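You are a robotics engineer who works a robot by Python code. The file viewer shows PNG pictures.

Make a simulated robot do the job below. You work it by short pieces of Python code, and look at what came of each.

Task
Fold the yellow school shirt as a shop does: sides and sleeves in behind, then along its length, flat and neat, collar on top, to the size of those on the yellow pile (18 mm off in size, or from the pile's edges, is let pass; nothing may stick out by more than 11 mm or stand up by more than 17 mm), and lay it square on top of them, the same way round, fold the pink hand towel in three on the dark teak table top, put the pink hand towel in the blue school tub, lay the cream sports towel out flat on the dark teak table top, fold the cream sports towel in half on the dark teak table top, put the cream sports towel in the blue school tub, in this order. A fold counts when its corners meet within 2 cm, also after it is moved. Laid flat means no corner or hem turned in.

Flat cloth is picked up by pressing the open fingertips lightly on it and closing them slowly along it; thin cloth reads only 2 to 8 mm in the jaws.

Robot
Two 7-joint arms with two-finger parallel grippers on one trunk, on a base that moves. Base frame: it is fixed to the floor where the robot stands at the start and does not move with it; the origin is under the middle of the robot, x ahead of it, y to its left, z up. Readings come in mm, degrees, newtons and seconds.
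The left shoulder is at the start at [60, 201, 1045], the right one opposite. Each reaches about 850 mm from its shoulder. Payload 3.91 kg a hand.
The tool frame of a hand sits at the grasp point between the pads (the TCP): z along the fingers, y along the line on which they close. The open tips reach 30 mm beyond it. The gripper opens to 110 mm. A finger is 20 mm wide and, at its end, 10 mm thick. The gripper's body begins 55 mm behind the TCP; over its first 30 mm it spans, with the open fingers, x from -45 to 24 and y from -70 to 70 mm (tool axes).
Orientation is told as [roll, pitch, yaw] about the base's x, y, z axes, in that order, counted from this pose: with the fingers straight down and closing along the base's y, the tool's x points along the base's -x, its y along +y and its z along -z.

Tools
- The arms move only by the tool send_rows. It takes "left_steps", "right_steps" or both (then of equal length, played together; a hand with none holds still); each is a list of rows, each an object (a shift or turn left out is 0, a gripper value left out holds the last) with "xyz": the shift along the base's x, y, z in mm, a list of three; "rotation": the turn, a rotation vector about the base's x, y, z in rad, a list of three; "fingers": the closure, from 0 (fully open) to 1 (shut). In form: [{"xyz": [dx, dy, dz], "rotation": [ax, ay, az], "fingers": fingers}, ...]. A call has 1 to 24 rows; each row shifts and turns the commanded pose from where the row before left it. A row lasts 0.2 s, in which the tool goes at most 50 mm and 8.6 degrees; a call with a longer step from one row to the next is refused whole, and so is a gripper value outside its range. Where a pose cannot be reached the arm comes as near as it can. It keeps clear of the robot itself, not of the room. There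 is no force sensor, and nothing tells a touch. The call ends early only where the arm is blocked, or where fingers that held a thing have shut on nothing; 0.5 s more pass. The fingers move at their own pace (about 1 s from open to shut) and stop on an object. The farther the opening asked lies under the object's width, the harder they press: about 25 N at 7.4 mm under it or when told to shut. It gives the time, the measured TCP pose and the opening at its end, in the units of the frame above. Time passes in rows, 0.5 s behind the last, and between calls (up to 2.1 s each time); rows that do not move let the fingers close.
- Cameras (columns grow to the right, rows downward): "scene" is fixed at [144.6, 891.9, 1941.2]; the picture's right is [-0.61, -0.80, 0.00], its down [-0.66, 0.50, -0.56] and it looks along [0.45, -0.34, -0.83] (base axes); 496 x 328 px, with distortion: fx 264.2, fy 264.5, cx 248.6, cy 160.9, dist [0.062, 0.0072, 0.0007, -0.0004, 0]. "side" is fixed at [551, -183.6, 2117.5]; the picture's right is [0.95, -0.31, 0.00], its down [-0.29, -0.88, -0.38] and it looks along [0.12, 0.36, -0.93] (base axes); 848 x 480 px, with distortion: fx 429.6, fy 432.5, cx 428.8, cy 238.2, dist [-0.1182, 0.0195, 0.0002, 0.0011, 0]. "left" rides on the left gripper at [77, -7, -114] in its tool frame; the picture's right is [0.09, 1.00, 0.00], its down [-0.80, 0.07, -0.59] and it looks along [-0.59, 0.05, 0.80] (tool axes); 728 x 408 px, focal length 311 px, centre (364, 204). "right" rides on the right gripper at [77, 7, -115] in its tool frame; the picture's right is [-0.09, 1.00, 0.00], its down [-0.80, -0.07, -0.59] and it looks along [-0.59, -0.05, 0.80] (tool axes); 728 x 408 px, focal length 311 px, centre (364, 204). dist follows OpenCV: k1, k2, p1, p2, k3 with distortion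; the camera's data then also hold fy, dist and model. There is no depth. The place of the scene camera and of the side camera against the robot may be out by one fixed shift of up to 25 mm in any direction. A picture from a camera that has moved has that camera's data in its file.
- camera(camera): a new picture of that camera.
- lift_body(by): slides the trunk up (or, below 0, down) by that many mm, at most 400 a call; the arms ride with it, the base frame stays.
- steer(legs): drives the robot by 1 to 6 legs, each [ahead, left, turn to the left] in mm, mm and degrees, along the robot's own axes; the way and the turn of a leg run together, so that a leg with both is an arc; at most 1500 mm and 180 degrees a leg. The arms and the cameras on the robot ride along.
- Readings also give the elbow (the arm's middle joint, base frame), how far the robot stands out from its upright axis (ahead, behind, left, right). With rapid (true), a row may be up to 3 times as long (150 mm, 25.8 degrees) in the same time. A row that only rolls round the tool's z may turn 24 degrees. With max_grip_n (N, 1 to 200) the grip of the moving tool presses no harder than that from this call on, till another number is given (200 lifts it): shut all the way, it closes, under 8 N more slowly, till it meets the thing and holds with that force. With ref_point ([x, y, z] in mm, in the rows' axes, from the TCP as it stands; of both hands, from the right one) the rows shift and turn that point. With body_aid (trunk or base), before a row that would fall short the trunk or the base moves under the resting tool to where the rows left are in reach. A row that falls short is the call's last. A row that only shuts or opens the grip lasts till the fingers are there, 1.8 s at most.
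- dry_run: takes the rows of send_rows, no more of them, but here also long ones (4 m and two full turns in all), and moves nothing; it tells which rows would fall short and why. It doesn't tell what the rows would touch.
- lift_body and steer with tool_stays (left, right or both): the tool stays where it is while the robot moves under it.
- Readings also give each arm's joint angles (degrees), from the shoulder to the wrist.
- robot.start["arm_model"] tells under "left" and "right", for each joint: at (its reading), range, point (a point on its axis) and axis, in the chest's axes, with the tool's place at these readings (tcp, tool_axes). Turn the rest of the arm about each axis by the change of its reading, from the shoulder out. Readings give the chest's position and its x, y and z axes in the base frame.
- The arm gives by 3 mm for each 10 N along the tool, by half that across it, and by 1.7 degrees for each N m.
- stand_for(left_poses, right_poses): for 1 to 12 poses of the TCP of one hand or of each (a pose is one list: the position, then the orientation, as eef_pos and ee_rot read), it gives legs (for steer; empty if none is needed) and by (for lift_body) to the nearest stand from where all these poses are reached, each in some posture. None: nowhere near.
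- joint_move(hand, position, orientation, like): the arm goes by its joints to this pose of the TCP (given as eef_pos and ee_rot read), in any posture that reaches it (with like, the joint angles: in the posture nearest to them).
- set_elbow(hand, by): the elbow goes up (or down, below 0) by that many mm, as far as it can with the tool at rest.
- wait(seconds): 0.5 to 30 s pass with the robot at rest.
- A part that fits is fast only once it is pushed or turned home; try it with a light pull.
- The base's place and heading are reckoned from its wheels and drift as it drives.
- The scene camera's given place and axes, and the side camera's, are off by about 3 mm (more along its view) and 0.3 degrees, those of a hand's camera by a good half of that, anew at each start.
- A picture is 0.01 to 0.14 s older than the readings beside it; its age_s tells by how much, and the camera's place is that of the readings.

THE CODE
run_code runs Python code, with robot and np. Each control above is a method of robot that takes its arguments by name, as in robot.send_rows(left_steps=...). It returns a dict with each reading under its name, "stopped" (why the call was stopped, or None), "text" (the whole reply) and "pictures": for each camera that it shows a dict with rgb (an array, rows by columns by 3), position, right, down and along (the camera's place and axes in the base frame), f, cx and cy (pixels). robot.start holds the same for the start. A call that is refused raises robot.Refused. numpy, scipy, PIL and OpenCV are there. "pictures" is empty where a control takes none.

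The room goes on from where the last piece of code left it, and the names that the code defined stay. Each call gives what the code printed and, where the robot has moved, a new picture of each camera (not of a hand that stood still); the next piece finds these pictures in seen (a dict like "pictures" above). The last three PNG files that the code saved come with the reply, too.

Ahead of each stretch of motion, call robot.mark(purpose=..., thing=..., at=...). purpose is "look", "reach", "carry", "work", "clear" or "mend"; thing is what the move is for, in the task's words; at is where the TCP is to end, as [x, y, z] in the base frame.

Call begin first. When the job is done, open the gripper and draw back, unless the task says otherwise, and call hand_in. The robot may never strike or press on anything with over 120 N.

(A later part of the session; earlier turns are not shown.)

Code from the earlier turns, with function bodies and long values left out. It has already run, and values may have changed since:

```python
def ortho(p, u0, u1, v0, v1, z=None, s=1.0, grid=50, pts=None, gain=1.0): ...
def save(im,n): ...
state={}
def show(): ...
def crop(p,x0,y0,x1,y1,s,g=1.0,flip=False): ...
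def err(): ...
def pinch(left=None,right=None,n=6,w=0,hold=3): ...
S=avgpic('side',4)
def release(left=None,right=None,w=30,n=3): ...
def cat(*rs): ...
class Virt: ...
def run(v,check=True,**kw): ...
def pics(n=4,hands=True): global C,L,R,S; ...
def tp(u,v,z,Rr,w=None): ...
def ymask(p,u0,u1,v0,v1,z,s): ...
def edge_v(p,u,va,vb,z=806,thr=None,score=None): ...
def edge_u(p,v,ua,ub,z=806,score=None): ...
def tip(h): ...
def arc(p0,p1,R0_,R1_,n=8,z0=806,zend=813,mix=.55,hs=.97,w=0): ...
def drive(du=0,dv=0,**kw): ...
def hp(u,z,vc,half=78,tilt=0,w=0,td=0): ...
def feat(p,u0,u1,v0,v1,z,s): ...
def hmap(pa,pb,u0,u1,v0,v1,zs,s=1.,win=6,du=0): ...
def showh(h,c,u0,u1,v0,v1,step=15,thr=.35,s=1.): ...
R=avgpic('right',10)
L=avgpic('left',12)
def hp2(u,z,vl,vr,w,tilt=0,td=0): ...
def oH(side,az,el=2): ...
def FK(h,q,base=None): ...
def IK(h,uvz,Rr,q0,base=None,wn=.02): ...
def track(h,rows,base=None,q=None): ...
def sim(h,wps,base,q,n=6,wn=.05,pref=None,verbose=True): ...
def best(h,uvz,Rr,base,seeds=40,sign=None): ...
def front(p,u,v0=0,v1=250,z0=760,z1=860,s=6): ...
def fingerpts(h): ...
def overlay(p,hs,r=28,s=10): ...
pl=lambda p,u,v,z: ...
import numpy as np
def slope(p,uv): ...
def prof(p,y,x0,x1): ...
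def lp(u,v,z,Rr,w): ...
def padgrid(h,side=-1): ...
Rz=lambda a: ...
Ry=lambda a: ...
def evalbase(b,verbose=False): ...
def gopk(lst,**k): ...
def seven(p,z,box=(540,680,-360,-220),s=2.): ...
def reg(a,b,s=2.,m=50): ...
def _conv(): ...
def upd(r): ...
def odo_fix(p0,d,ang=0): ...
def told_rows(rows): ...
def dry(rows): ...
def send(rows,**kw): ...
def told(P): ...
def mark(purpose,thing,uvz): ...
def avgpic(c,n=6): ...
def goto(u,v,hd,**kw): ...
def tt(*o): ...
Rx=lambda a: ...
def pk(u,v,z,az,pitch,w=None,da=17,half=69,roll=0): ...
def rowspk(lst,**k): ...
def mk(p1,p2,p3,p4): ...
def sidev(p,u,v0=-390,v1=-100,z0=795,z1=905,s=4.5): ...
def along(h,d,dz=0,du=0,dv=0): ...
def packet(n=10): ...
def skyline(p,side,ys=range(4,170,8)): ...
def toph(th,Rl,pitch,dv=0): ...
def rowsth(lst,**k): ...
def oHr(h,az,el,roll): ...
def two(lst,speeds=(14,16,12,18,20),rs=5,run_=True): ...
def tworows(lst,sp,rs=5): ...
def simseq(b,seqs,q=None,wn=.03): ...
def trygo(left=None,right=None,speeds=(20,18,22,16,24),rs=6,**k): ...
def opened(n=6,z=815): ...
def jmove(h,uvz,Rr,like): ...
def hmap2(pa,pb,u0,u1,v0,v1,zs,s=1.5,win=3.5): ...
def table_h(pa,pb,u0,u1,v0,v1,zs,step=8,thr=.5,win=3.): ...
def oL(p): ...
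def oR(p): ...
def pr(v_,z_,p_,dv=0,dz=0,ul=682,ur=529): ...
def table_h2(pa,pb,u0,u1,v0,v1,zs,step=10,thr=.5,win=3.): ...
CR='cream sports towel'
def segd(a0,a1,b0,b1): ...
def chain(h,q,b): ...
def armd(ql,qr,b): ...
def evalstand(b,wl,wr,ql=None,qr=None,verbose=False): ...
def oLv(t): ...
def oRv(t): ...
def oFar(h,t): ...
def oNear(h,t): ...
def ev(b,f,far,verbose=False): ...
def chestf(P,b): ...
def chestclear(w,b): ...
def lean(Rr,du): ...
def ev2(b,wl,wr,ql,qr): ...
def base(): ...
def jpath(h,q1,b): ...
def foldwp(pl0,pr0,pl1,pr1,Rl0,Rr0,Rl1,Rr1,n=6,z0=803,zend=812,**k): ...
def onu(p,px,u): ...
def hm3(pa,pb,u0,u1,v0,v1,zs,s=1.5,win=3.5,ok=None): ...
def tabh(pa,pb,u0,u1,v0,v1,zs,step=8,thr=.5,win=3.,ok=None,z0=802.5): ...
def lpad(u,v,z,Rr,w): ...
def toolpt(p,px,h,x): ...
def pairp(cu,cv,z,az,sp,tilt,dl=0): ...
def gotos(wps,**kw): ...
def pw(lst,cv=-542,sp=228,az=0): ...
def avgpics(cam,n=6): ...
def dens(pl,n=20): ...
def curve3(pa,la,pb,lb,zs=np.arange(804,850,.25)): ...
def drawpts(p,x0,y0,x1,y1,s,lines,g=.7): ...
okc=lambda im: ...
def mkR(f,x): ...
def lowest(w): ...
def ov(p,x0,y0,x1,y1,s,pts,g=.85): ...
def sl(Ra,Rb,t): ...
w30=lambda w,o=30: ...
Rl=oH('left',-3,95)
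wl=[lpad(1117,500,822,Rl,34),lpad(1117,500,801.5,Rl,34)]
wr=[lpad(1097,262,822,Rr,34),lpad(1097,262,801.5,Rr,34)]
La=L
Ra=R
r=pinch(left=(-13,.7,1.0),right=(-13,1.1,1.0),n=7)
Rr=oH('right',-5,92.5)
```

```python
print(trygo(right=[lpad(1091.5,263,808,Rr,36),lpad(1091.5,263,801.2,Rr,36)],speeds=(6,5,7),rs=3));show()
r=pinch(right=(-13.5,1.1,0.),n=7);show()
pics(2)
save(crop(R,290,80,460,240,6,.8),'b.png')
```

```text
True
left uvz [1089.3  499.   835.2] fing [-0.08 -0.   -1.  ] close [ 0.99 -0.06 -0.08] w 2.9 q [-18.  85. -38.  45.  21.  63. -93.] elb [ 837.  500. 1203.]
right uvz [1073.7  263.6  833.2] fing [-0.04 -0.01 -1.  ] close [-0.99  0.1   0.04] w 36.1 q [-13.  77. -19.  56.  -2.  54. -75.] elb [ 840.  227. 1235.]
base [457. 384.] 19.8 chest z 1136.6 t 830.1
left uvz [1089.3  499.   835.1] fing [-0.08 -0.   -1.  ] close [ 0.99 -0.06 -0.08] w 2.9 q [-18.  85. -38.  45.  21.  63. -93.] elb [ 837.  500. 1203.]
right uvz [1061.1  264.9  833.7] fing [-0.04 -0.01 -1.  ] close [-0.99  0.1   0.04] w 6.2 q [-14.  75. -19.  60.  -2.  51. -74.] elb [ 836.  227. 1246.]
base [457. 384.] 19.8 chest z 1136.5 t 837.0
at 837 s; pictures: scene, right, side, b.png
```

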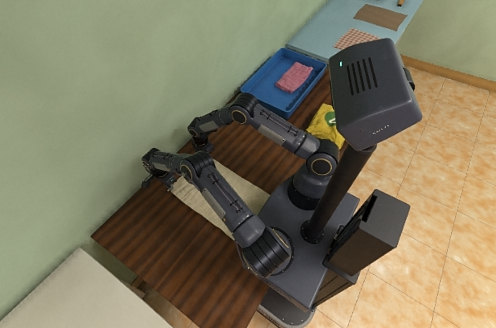

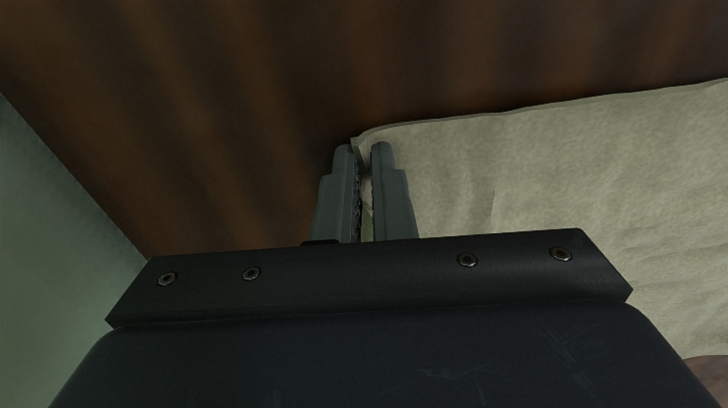

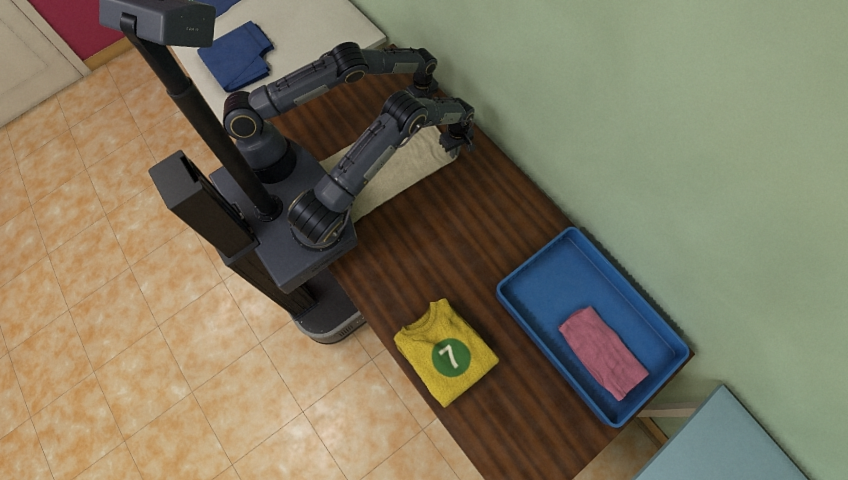

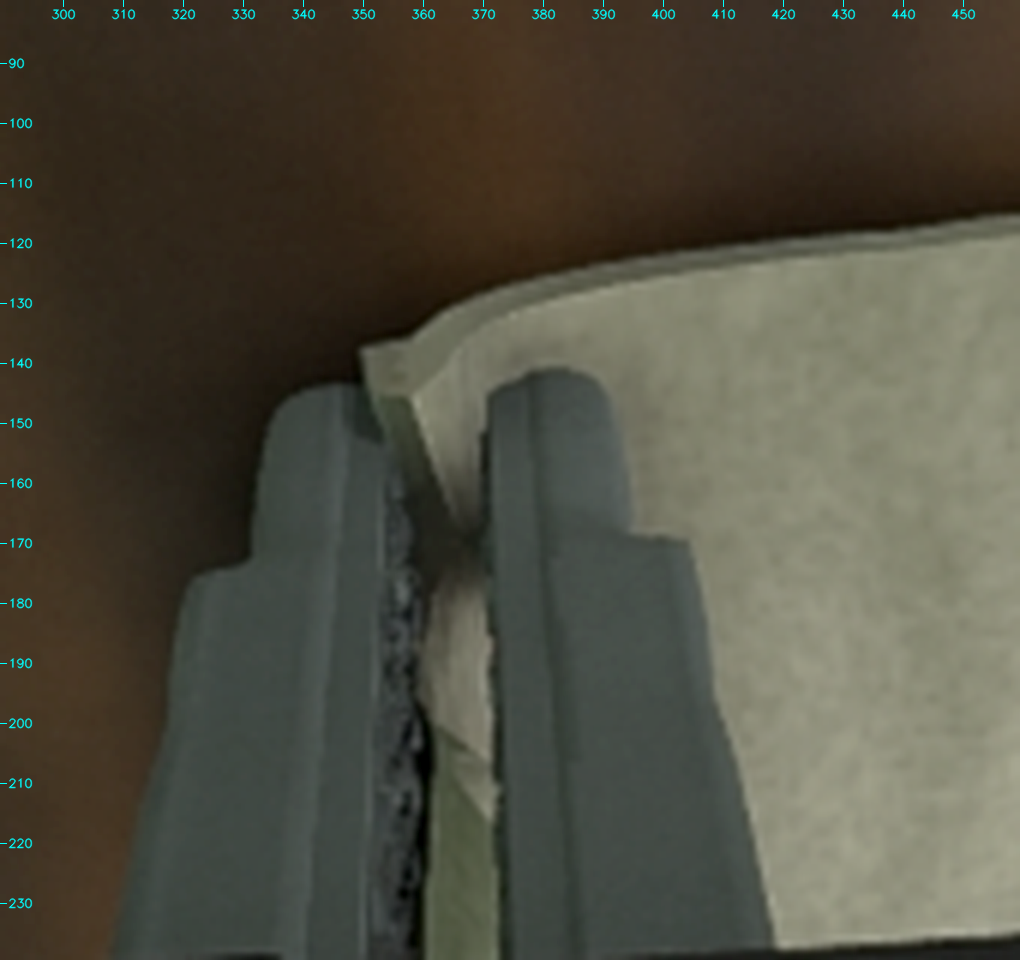

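```python
tl=np.array(tip('left'));tr=np.array(tip('right'));print(tl,tr)
mark('work',CR,(625,514,836))
wl=[tp(1072,500,828,oH('left',-4,92),0),tp(1047,501,865,oH('left',-4,86),0),tp(1018,501.5,900,oH('left',-4,78),0)]
wr=[tp(1049,266.5,828,oH('right',-5,91),0),tp(1026,268,865,oH('right',-5,86),0),tp(998,268.5,900,oH('right',-4,78),0)]
print(trygo(left=wl,right=wr,speeds=(14,13,15),rs=4));show()
pics(2)
save(crop(L,290,80,440,230,6,.9),'a.png');save(crop(R,290,80,440,230,6,.8),'b.png')
```

```text
[1087.08  501.59  803.98] [1060.09  265.67  801.98]
True
left uvz [1010.9  499.4  930.1] fing [ 0.22 -0.02 -0.98] close [ 0.97 -0.07  0.22] w 2.7 q [ -36.   59.  -39.   91.   23.   31. -101.] elb [ 752.  491. 1360.]
right uvz [990.9 268.6 929.1] fing [ 0.2  -0.03 -0.98] close [-0.98  0.08 -0.2 ] w 6.0 q [-29.  53. -26.  96.  -7.  28. -67.] elb [ 755.  237. 1374.]
base [457. 384.] 19.8 chest z 1137.0 t 839.5
at 840 s; pictures: scene, right, left, side, a.png, b.png
```

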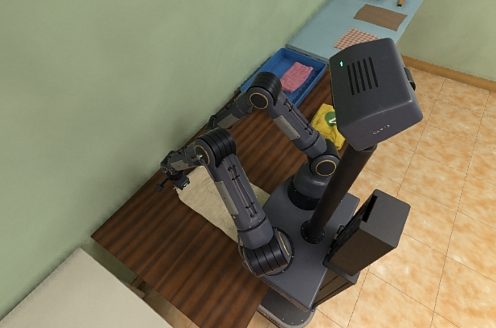

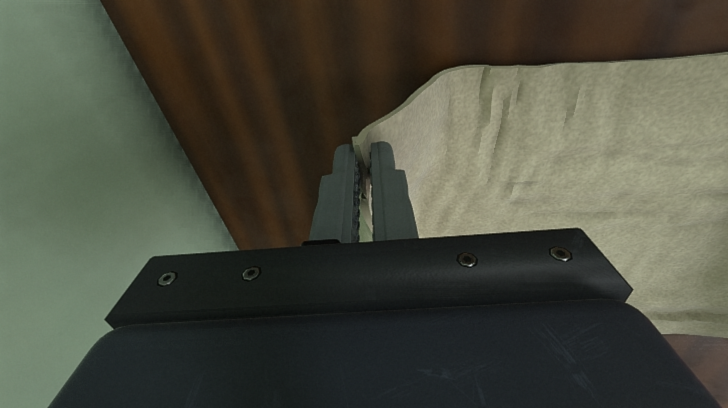

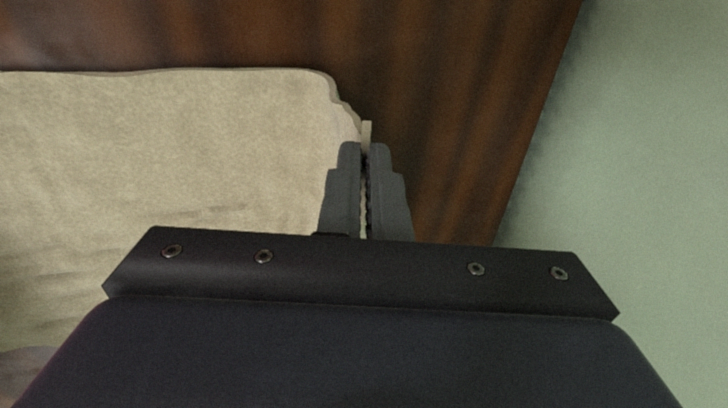

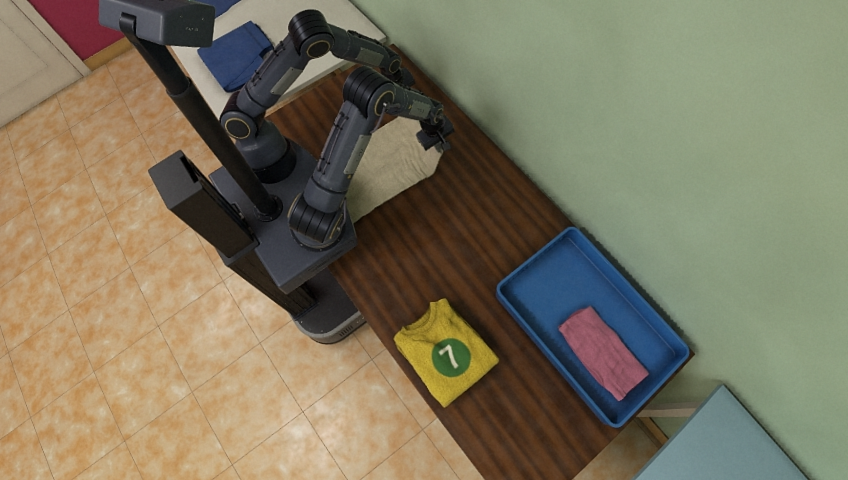

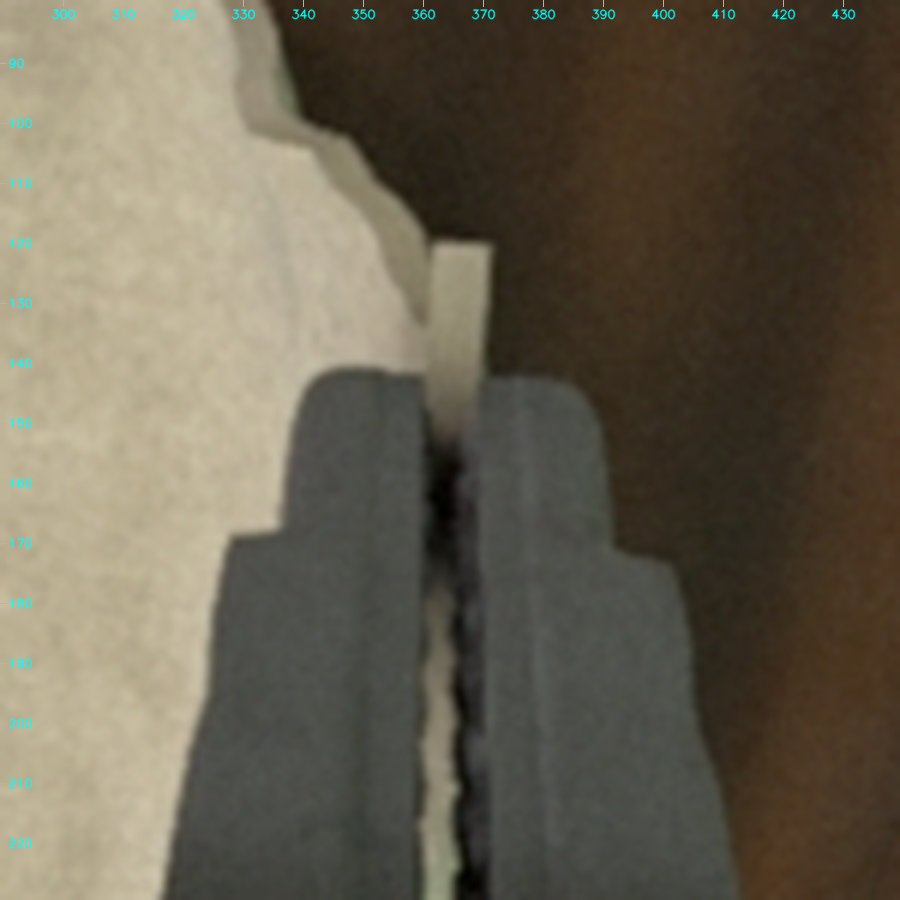

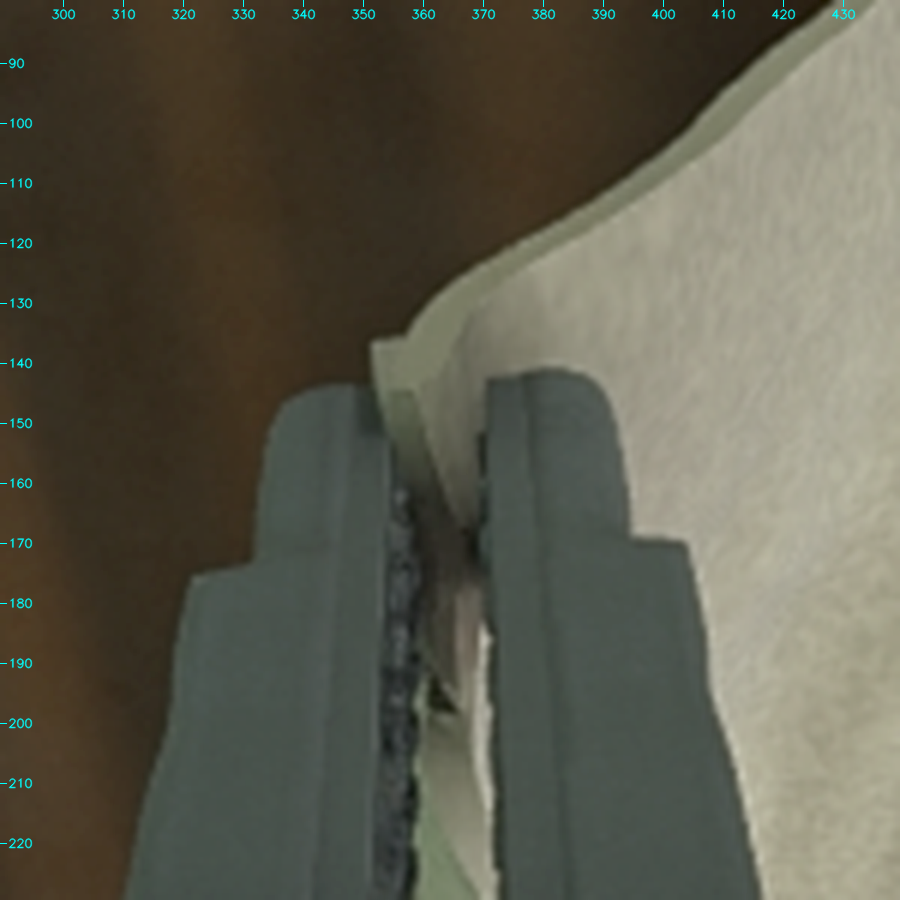

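```python
r=drive(-322,12);print(r.get('stopped'),base());show()
pics(3)
save(ortho(L,580,900,380,580,z=806,s=3,gain=1.1,grid=20),'a.png');save(ortho(R,580,900,220,420,z=806,s=3,gain=1.1,grid=20),'b.png');save(ortho(S,560,1000,180,640,z=805,s=1.8,gain=1.2),'c.png')
```

```text
None (130.21422190049267, 402.4578755626785, 1135, 0.10000000000000142)
left uvz [684.9 509.5 930.2] fing [ 0.21 -0.02 -0.98] close [ 0.97 -0.08  0.21] w 2.7 q [ -36.   59.  -39.   91.   23.   31. -101.] elb [ 426.  502. 1360.]
right uvz [663.2 279.  929.3] fing [ 0.2  -0.03 -0.98] close [-0.98  0.09 -0.2 ] w 6.0 q [-29.  53. -26.  96.  -7.  28. -67.] elb [ 427.  248. 1374.]
base [130. 402.] 19.6 chest z 1137.1 t 842.2
at 842 s; pictures: scene, right, left, side, a.png, b.png, c.png
```

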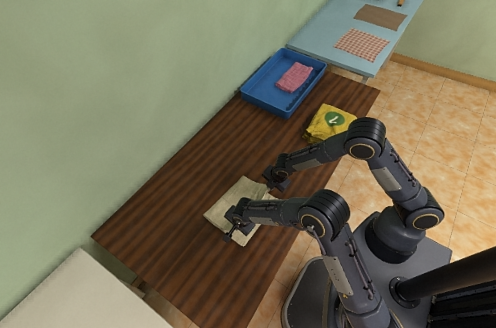

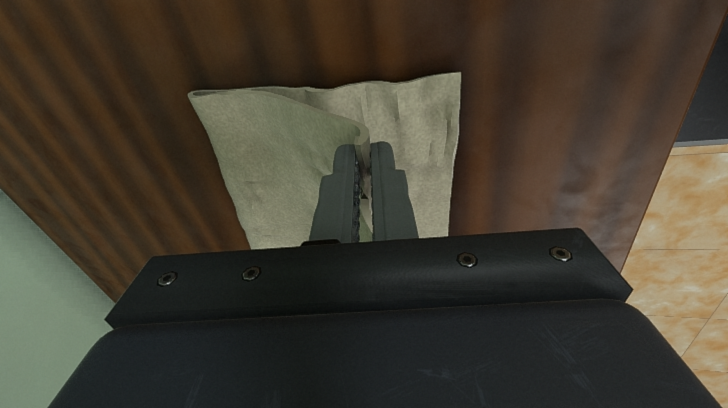

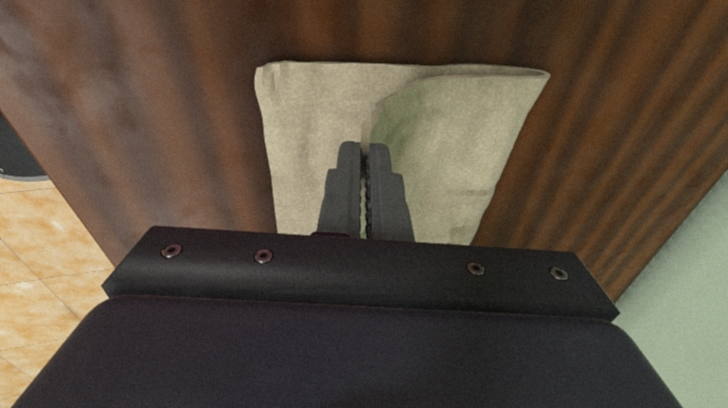

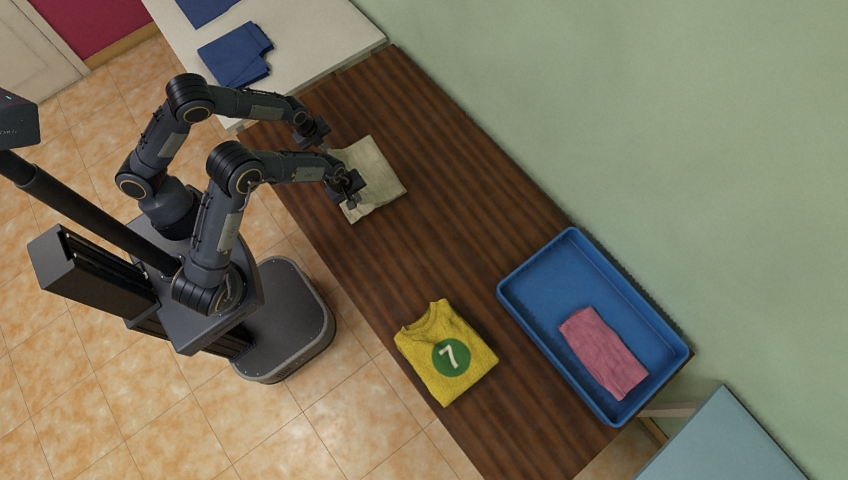

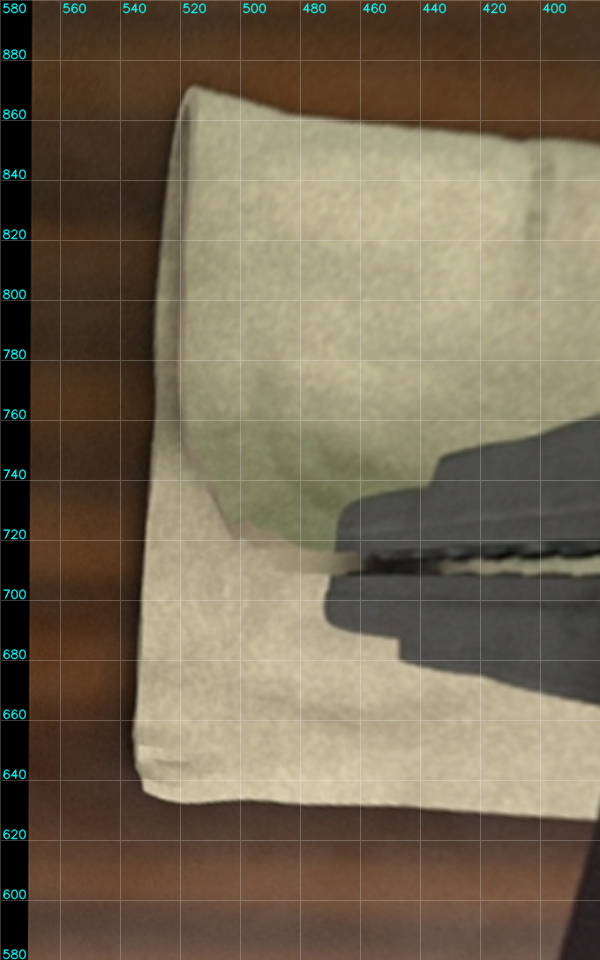

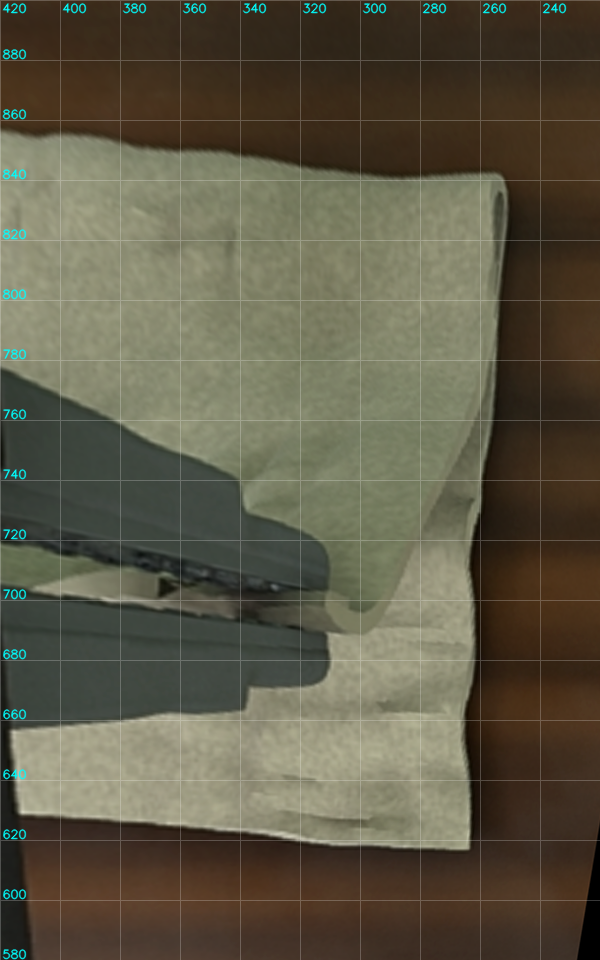

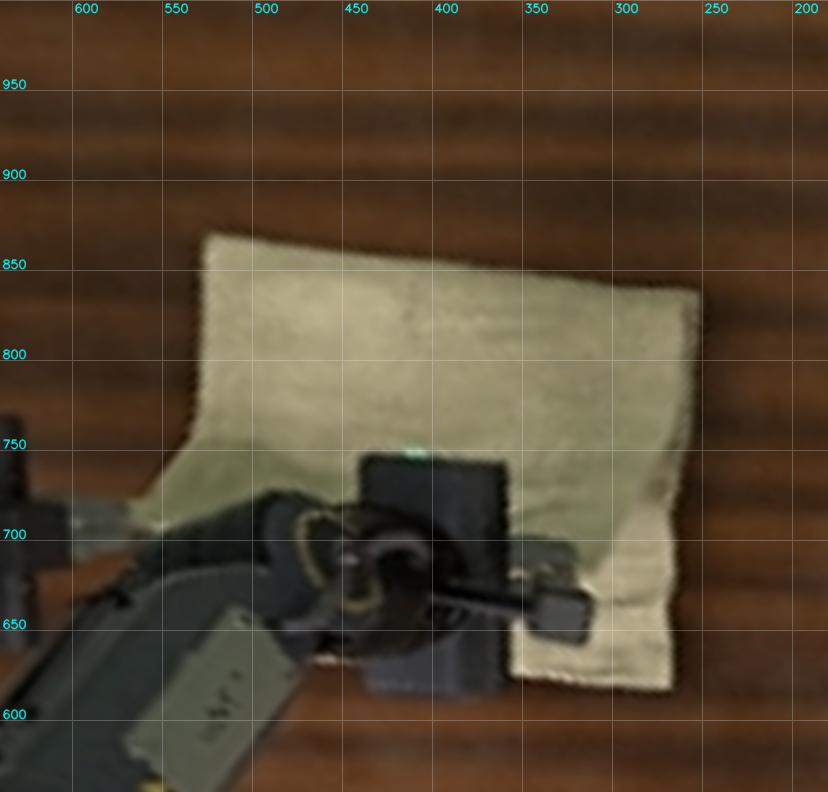

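```python
def hp(h,u,v,z,t,az=-4): return tp(u,v,z,oH(h,az,90-t),0)
wl=[hp('left',755,511,958,20),hp('left',828,510,1014,26)];wr=[hp('right',733,277,950,20),hp('right',804,275.5,998,26)]
print(trygo(left=wl,right=wr,speeds=(22,20,24),rs=4));show()
pics(1);La=L;Ra=R
wl=[hp('left',765,513,948,36),hp('left',705,515,885,45)];wr=[hp('right',750,277,938,36),hp('right',696,279,880,45)]
print(trygo(left=wl,right=wr,speeds=(16,15,17),rs=4));show()
pics(2)
save(np.hstack([ortho(La,580,920,420,580,z=810,s=2.5,gain=1.1,grid=20),ortho(Ra,580,920,220,380,z=810,s=2.5,gain=1.1,grid=20),ortho(L,580,920,420,580,z=810,s=2.5,gain=1.1,grid=20),ortho(R,580,920,220,380,z=810,s=2.5,gain=1.1,grid=20)]),'a.png')
```

```text
True
left uvz [ 814.3  508.8 1041.5] fing [ 0.44 -0.03 -0.89] close [ 0.89 -0.07  0.45] w 2.6 q [-33.  59. -43.  67.  21.  39. -98.] elb [ 435.  511. 1354.]
right uvz [ 790.4  276.1 1024.5] fing [ 0.43 -0.04 -0.9 ] close [-0.9   0.08 -0.44] w 5.9 q [-27.  53. -26.  74. -10.  35. -68.] elb [ 433.  243. 1370.]
base [130. 402.] 19.6 chest z 1136.9 t 844.4
True
left uvz [682.7 514.5 906.7] fing [ 0.71 -0.05 -0.7 ] close [ 0.7  -0.05  0.71] w 2.6 q [ -21.   56.  -17.  112.   17.  -30. -104.] elb [ 453.  570. 1350.]
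right uvz [673.4 280.1 900.9] fing [ 0.7  -0.06 -0.71] close [-0.71  0.06 -0.7 ] w 5.9 q [-48.  71. -46. 113.   0. -24. -53.] elb [ 407.  381. 1321.]
base [130. 402.] 19.6 chest z 1137.6 t 848.5
at 849 s; pictures: scene, right, left, side, a.png
```

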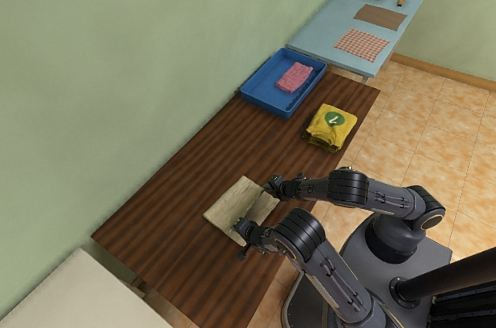

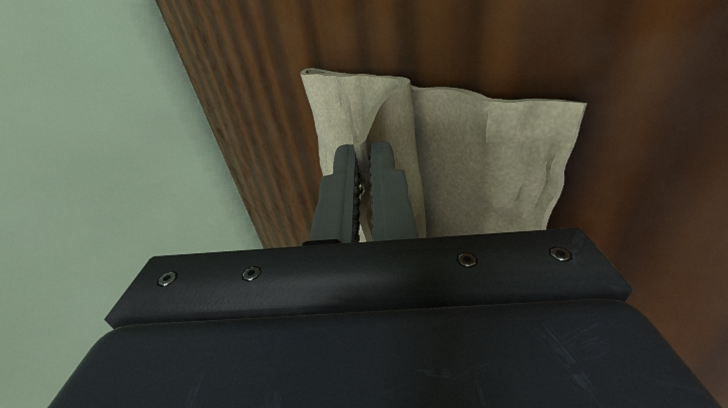

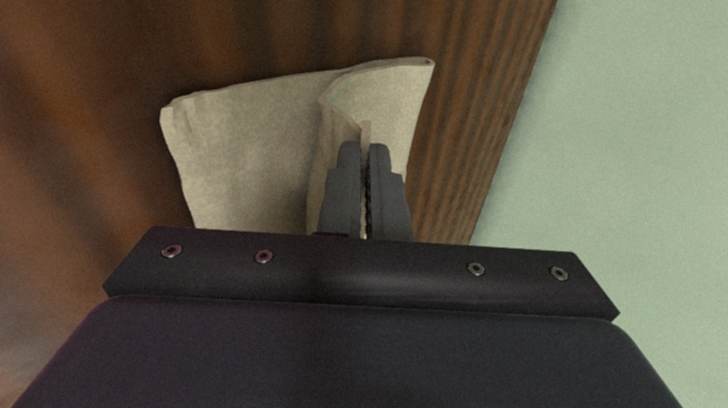

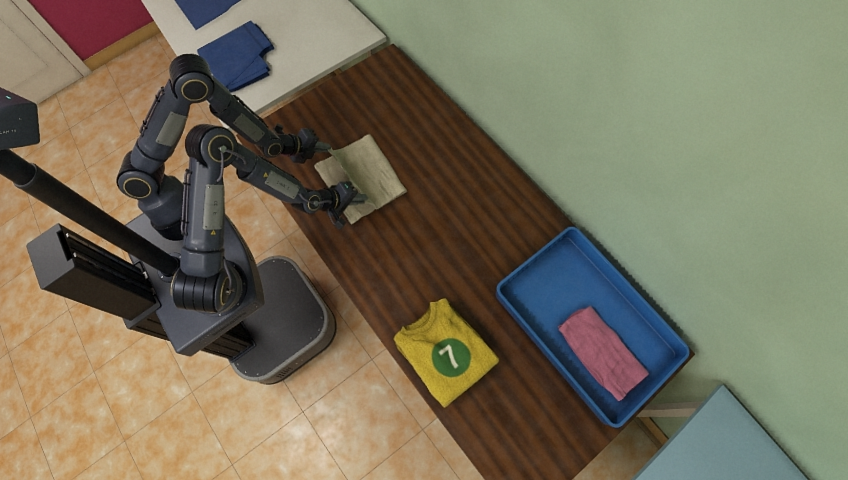

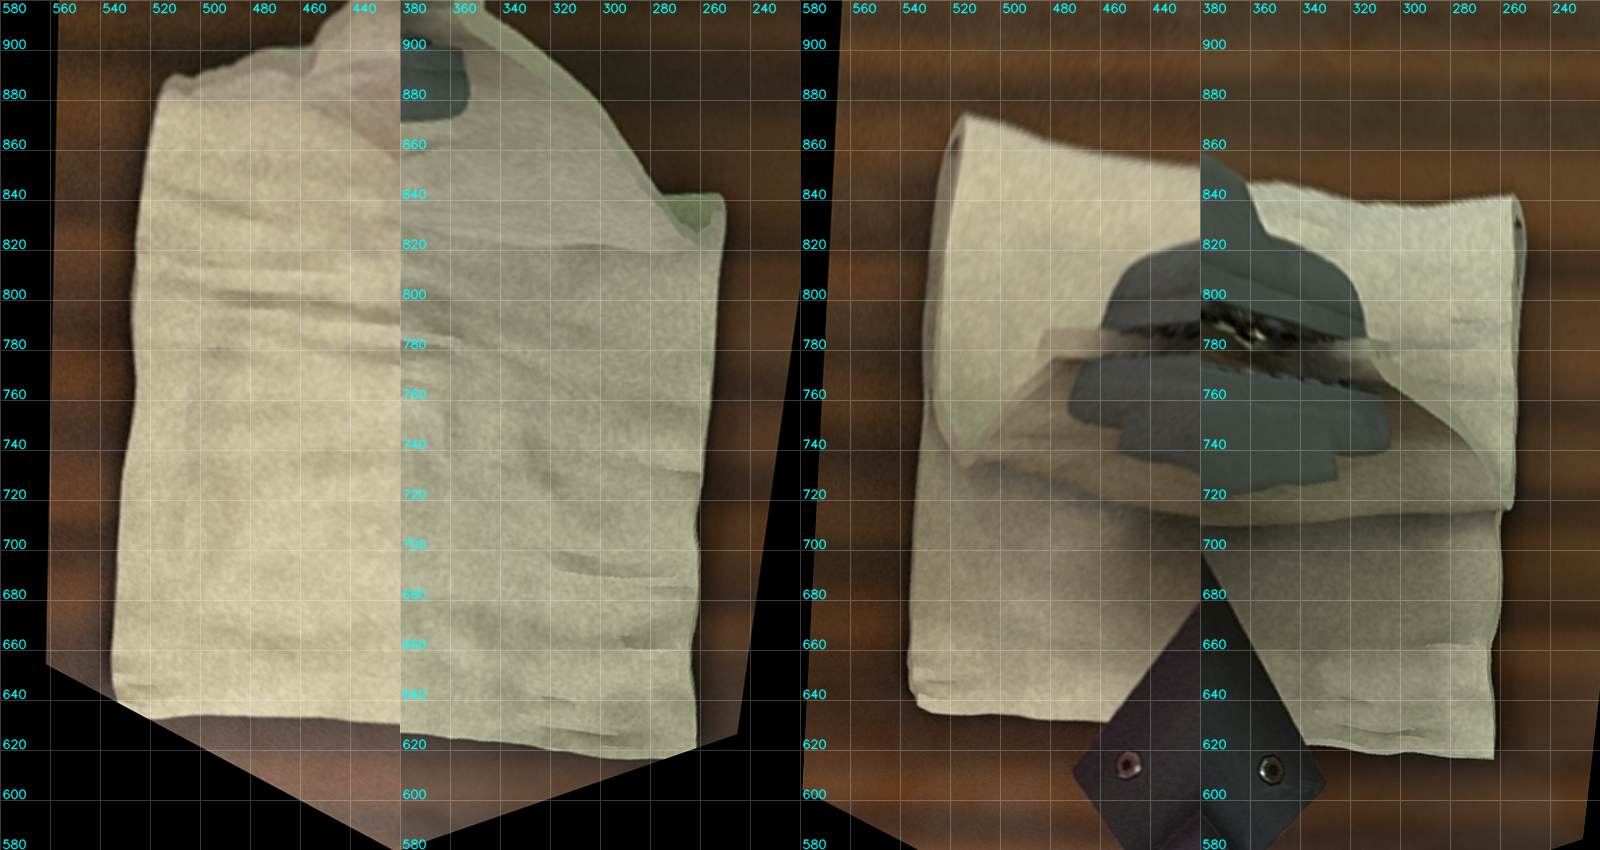

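```python
wl=[hp('left',674,516,850,49),hp('left',655,516.5,826,52),hp('left',647,516.5,817,52)];wr=[hp('right',664,279,847,49),hp('right',644,279.5,825,52),hp('right',636,279.5,817,52)]
print(ev2(base(),wl,wr,np.array(state['left_joint angles']),np.array(state['right_joint angles'])))
print(trygo(left=wl,right=wr,speeds=(11,10,12),rs=4));show()
pics(3)
save(crop(L,290,60,560,220,5,.9),'a.png');save(crop(R,170,60,440,220,5,.8),'b.png');save(ortho(S,560,920,200,600,z=808,s=2.2,gain=1.2),'c.png')
```

```text
[(0.0, 161, 116, 173), (0.0, 136, 118, 148), (0.0, 131, 118, 140)]
True
left uvz [622.4 516.5 836.1] fing [ 0.79 -0.06 -0.61] close [ 0.61 -0.05  0.79] w 2.6 q [-16.  71. -14. 120.  11. -60. -96.] elb [ 499.  556. 1270.]
right uvz [611.3 281.4 835.1] fing [ 0.78 -0.07 -0.62] close [-0.62  0.05 -0.78] w 5.9 q [-52.  89. -42. 120.  16. -46. -50.] elb [ 401.  444. 1233.]
base [130. 402.] 19.6 chest z 1137.6 t 851.2
at 851 s; pictures: scene, right, left, side, a.png, b.png, c.png
```

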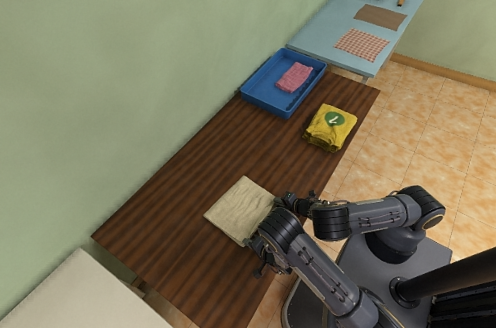

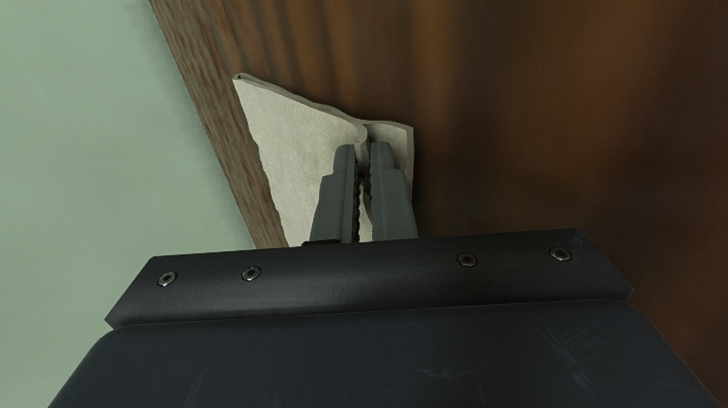

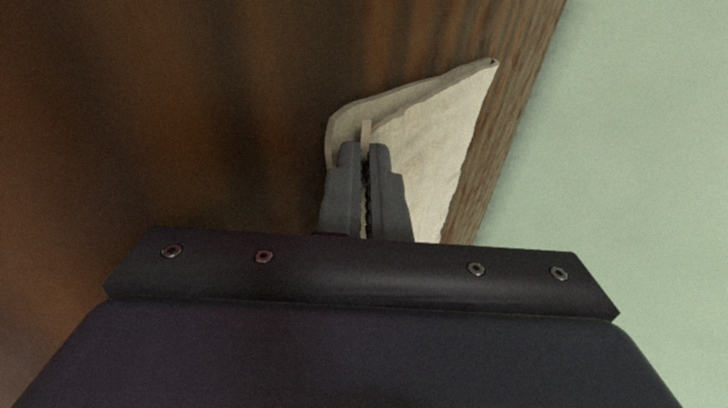

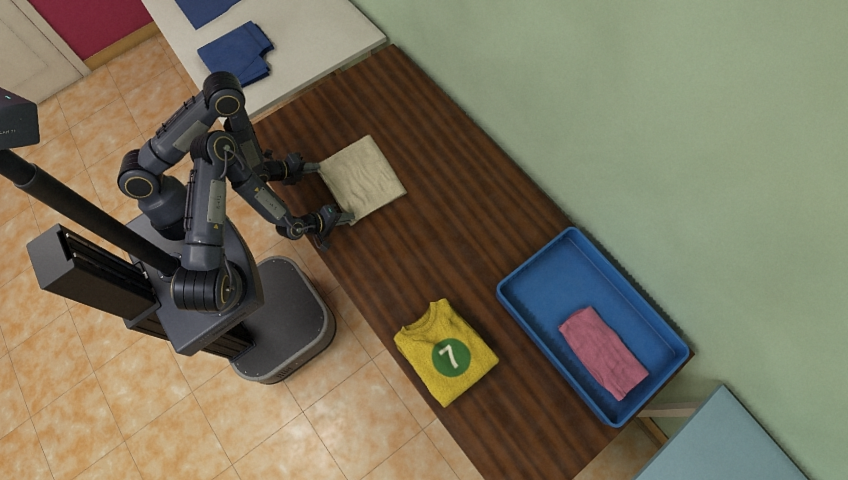

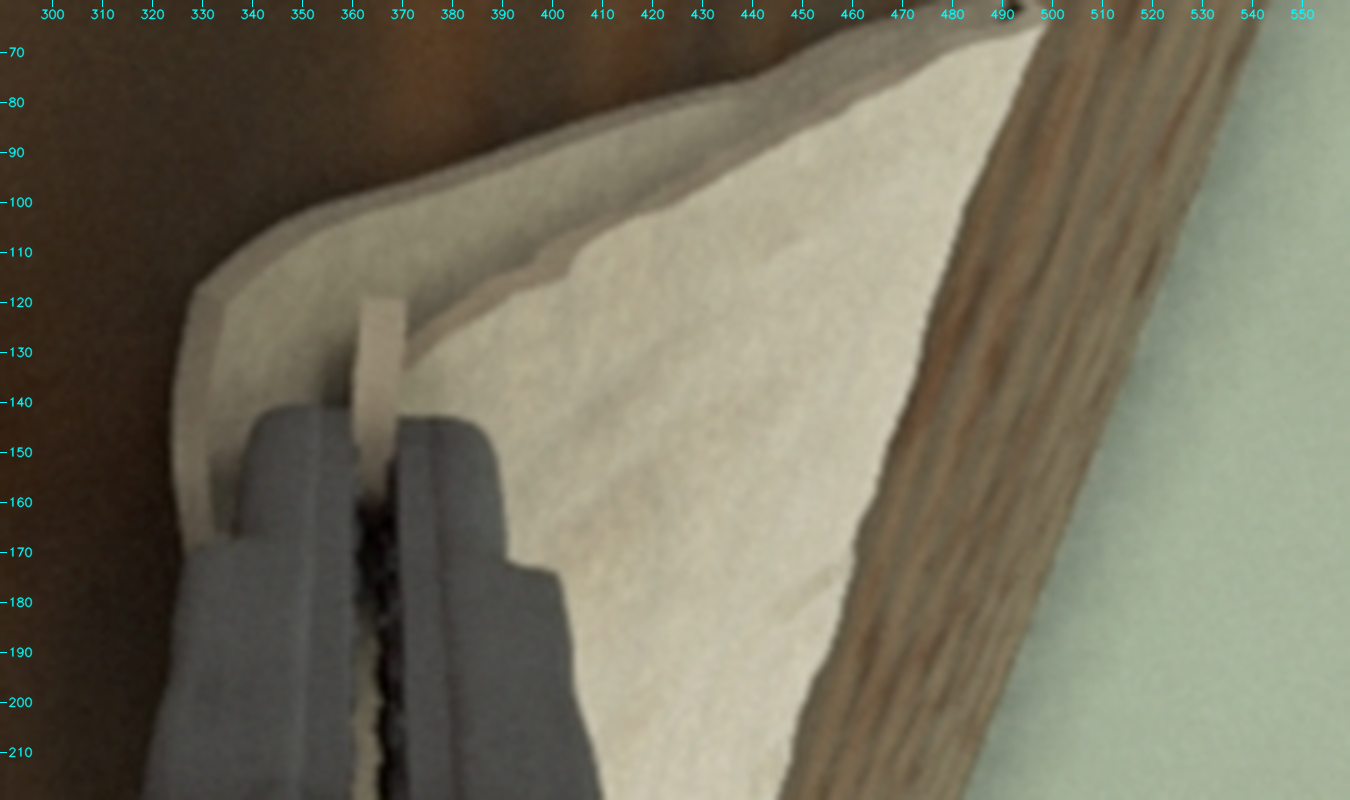

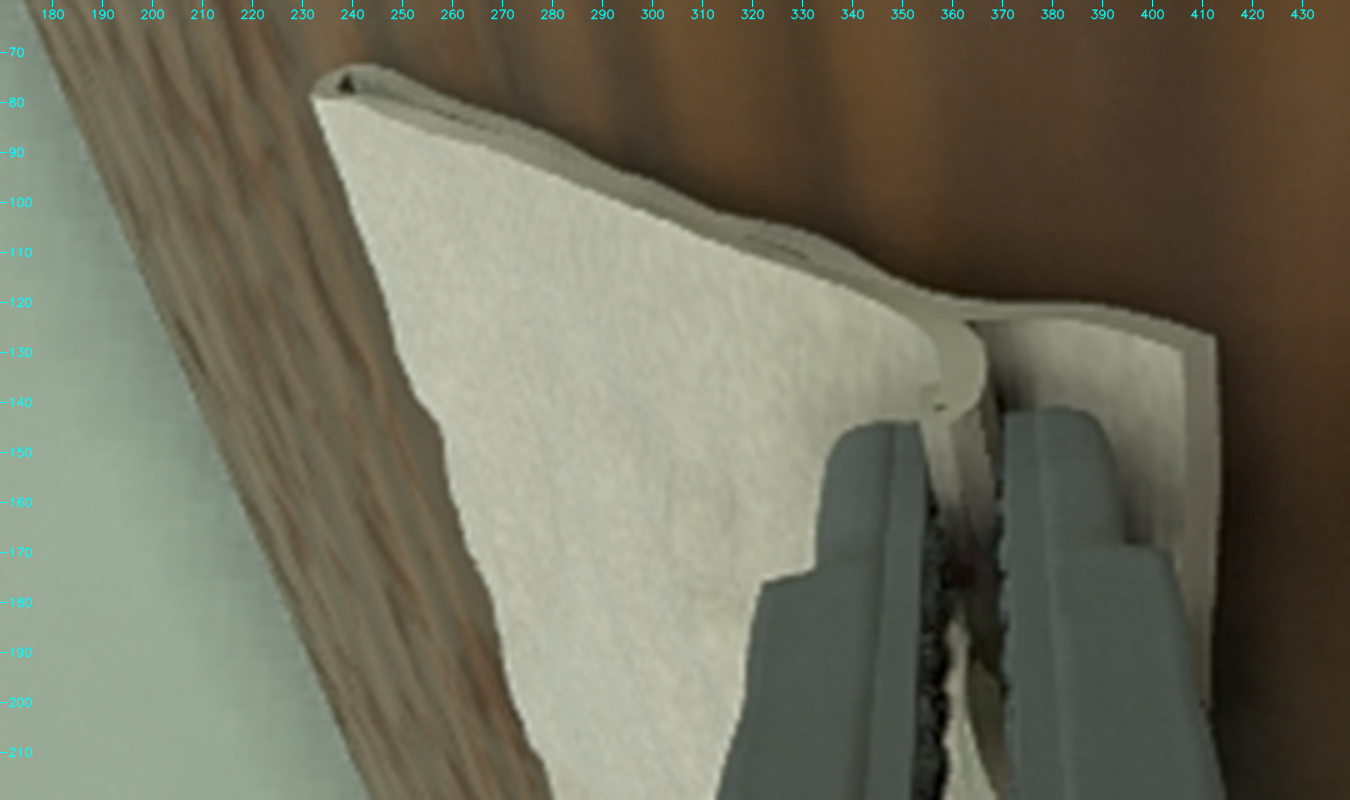

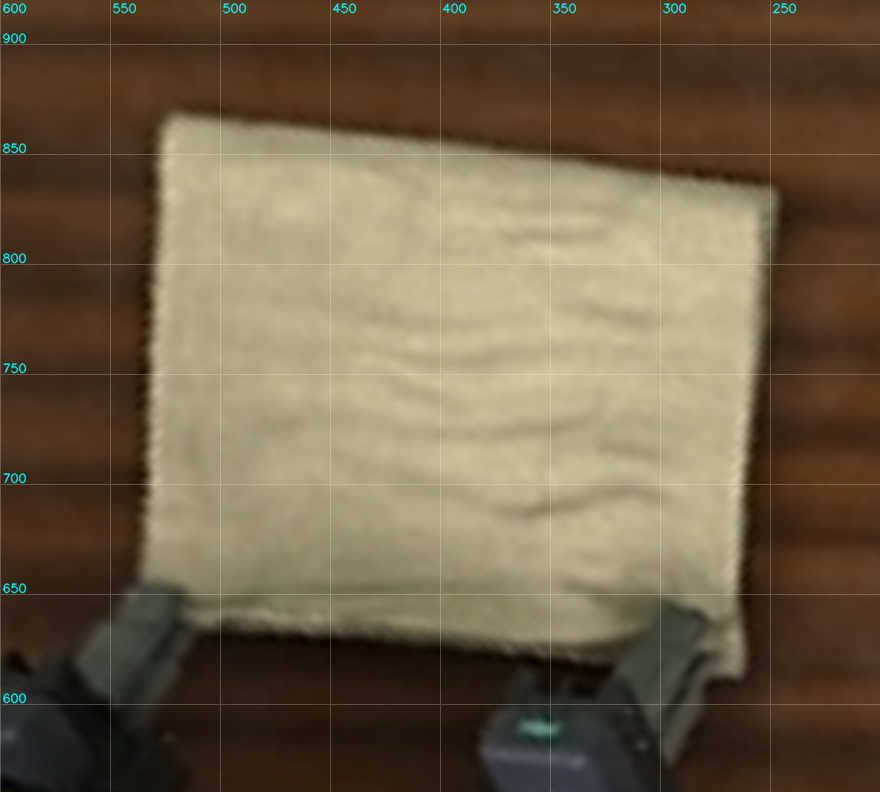

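```python
mark('clear',CR,(610,515,900))
send(release(left=(1,0,7),right=(1,0,7),w=22,n=3))
wl=[w30(hp('left',628,517,836,48),24),w30(hp('left',622,520,862,30),40)];wr=[w30(hp('right',617,279,836,48),24),w30(hp('right',606,274,862,30),40)]
print(trygo(left=wl,right=wr,speeds=(16,15,17),rs=6));show()
pics(3)
save(crop(L,290,50,560,240,5,.9),'a.png');save(crop(R,170,50,440,240,5,.8),'b.png');save(ortho(S,560,920,200,600,z=808,s=2.2,gain=1.2),'c.png')
```

```text
True
left uvz [606.5 518.6 889. ] fing [ 0.51 -0.04 -0.86] close [ 0.86 -0.06  0.51] w 40.6 q [ -26.   53.  -20.  120.   23.  -18. -106.] elb [ 434.  560. 1370.]
right uvz [590.3 275.5 887.6] fing [ 0.49 -0.05 -0.87] close [-0.87  0.07 -0.5 ] w 40.8 q [-46.  62. -40. 122.  -8. -15. -53.] elb [ 399.  344. 1360.]
base [130. 402.] 19.6 chest z 1137.4 t 854.3
at 854 s; pictures: scene, right, left, side, a.png, b.png, c.png
```

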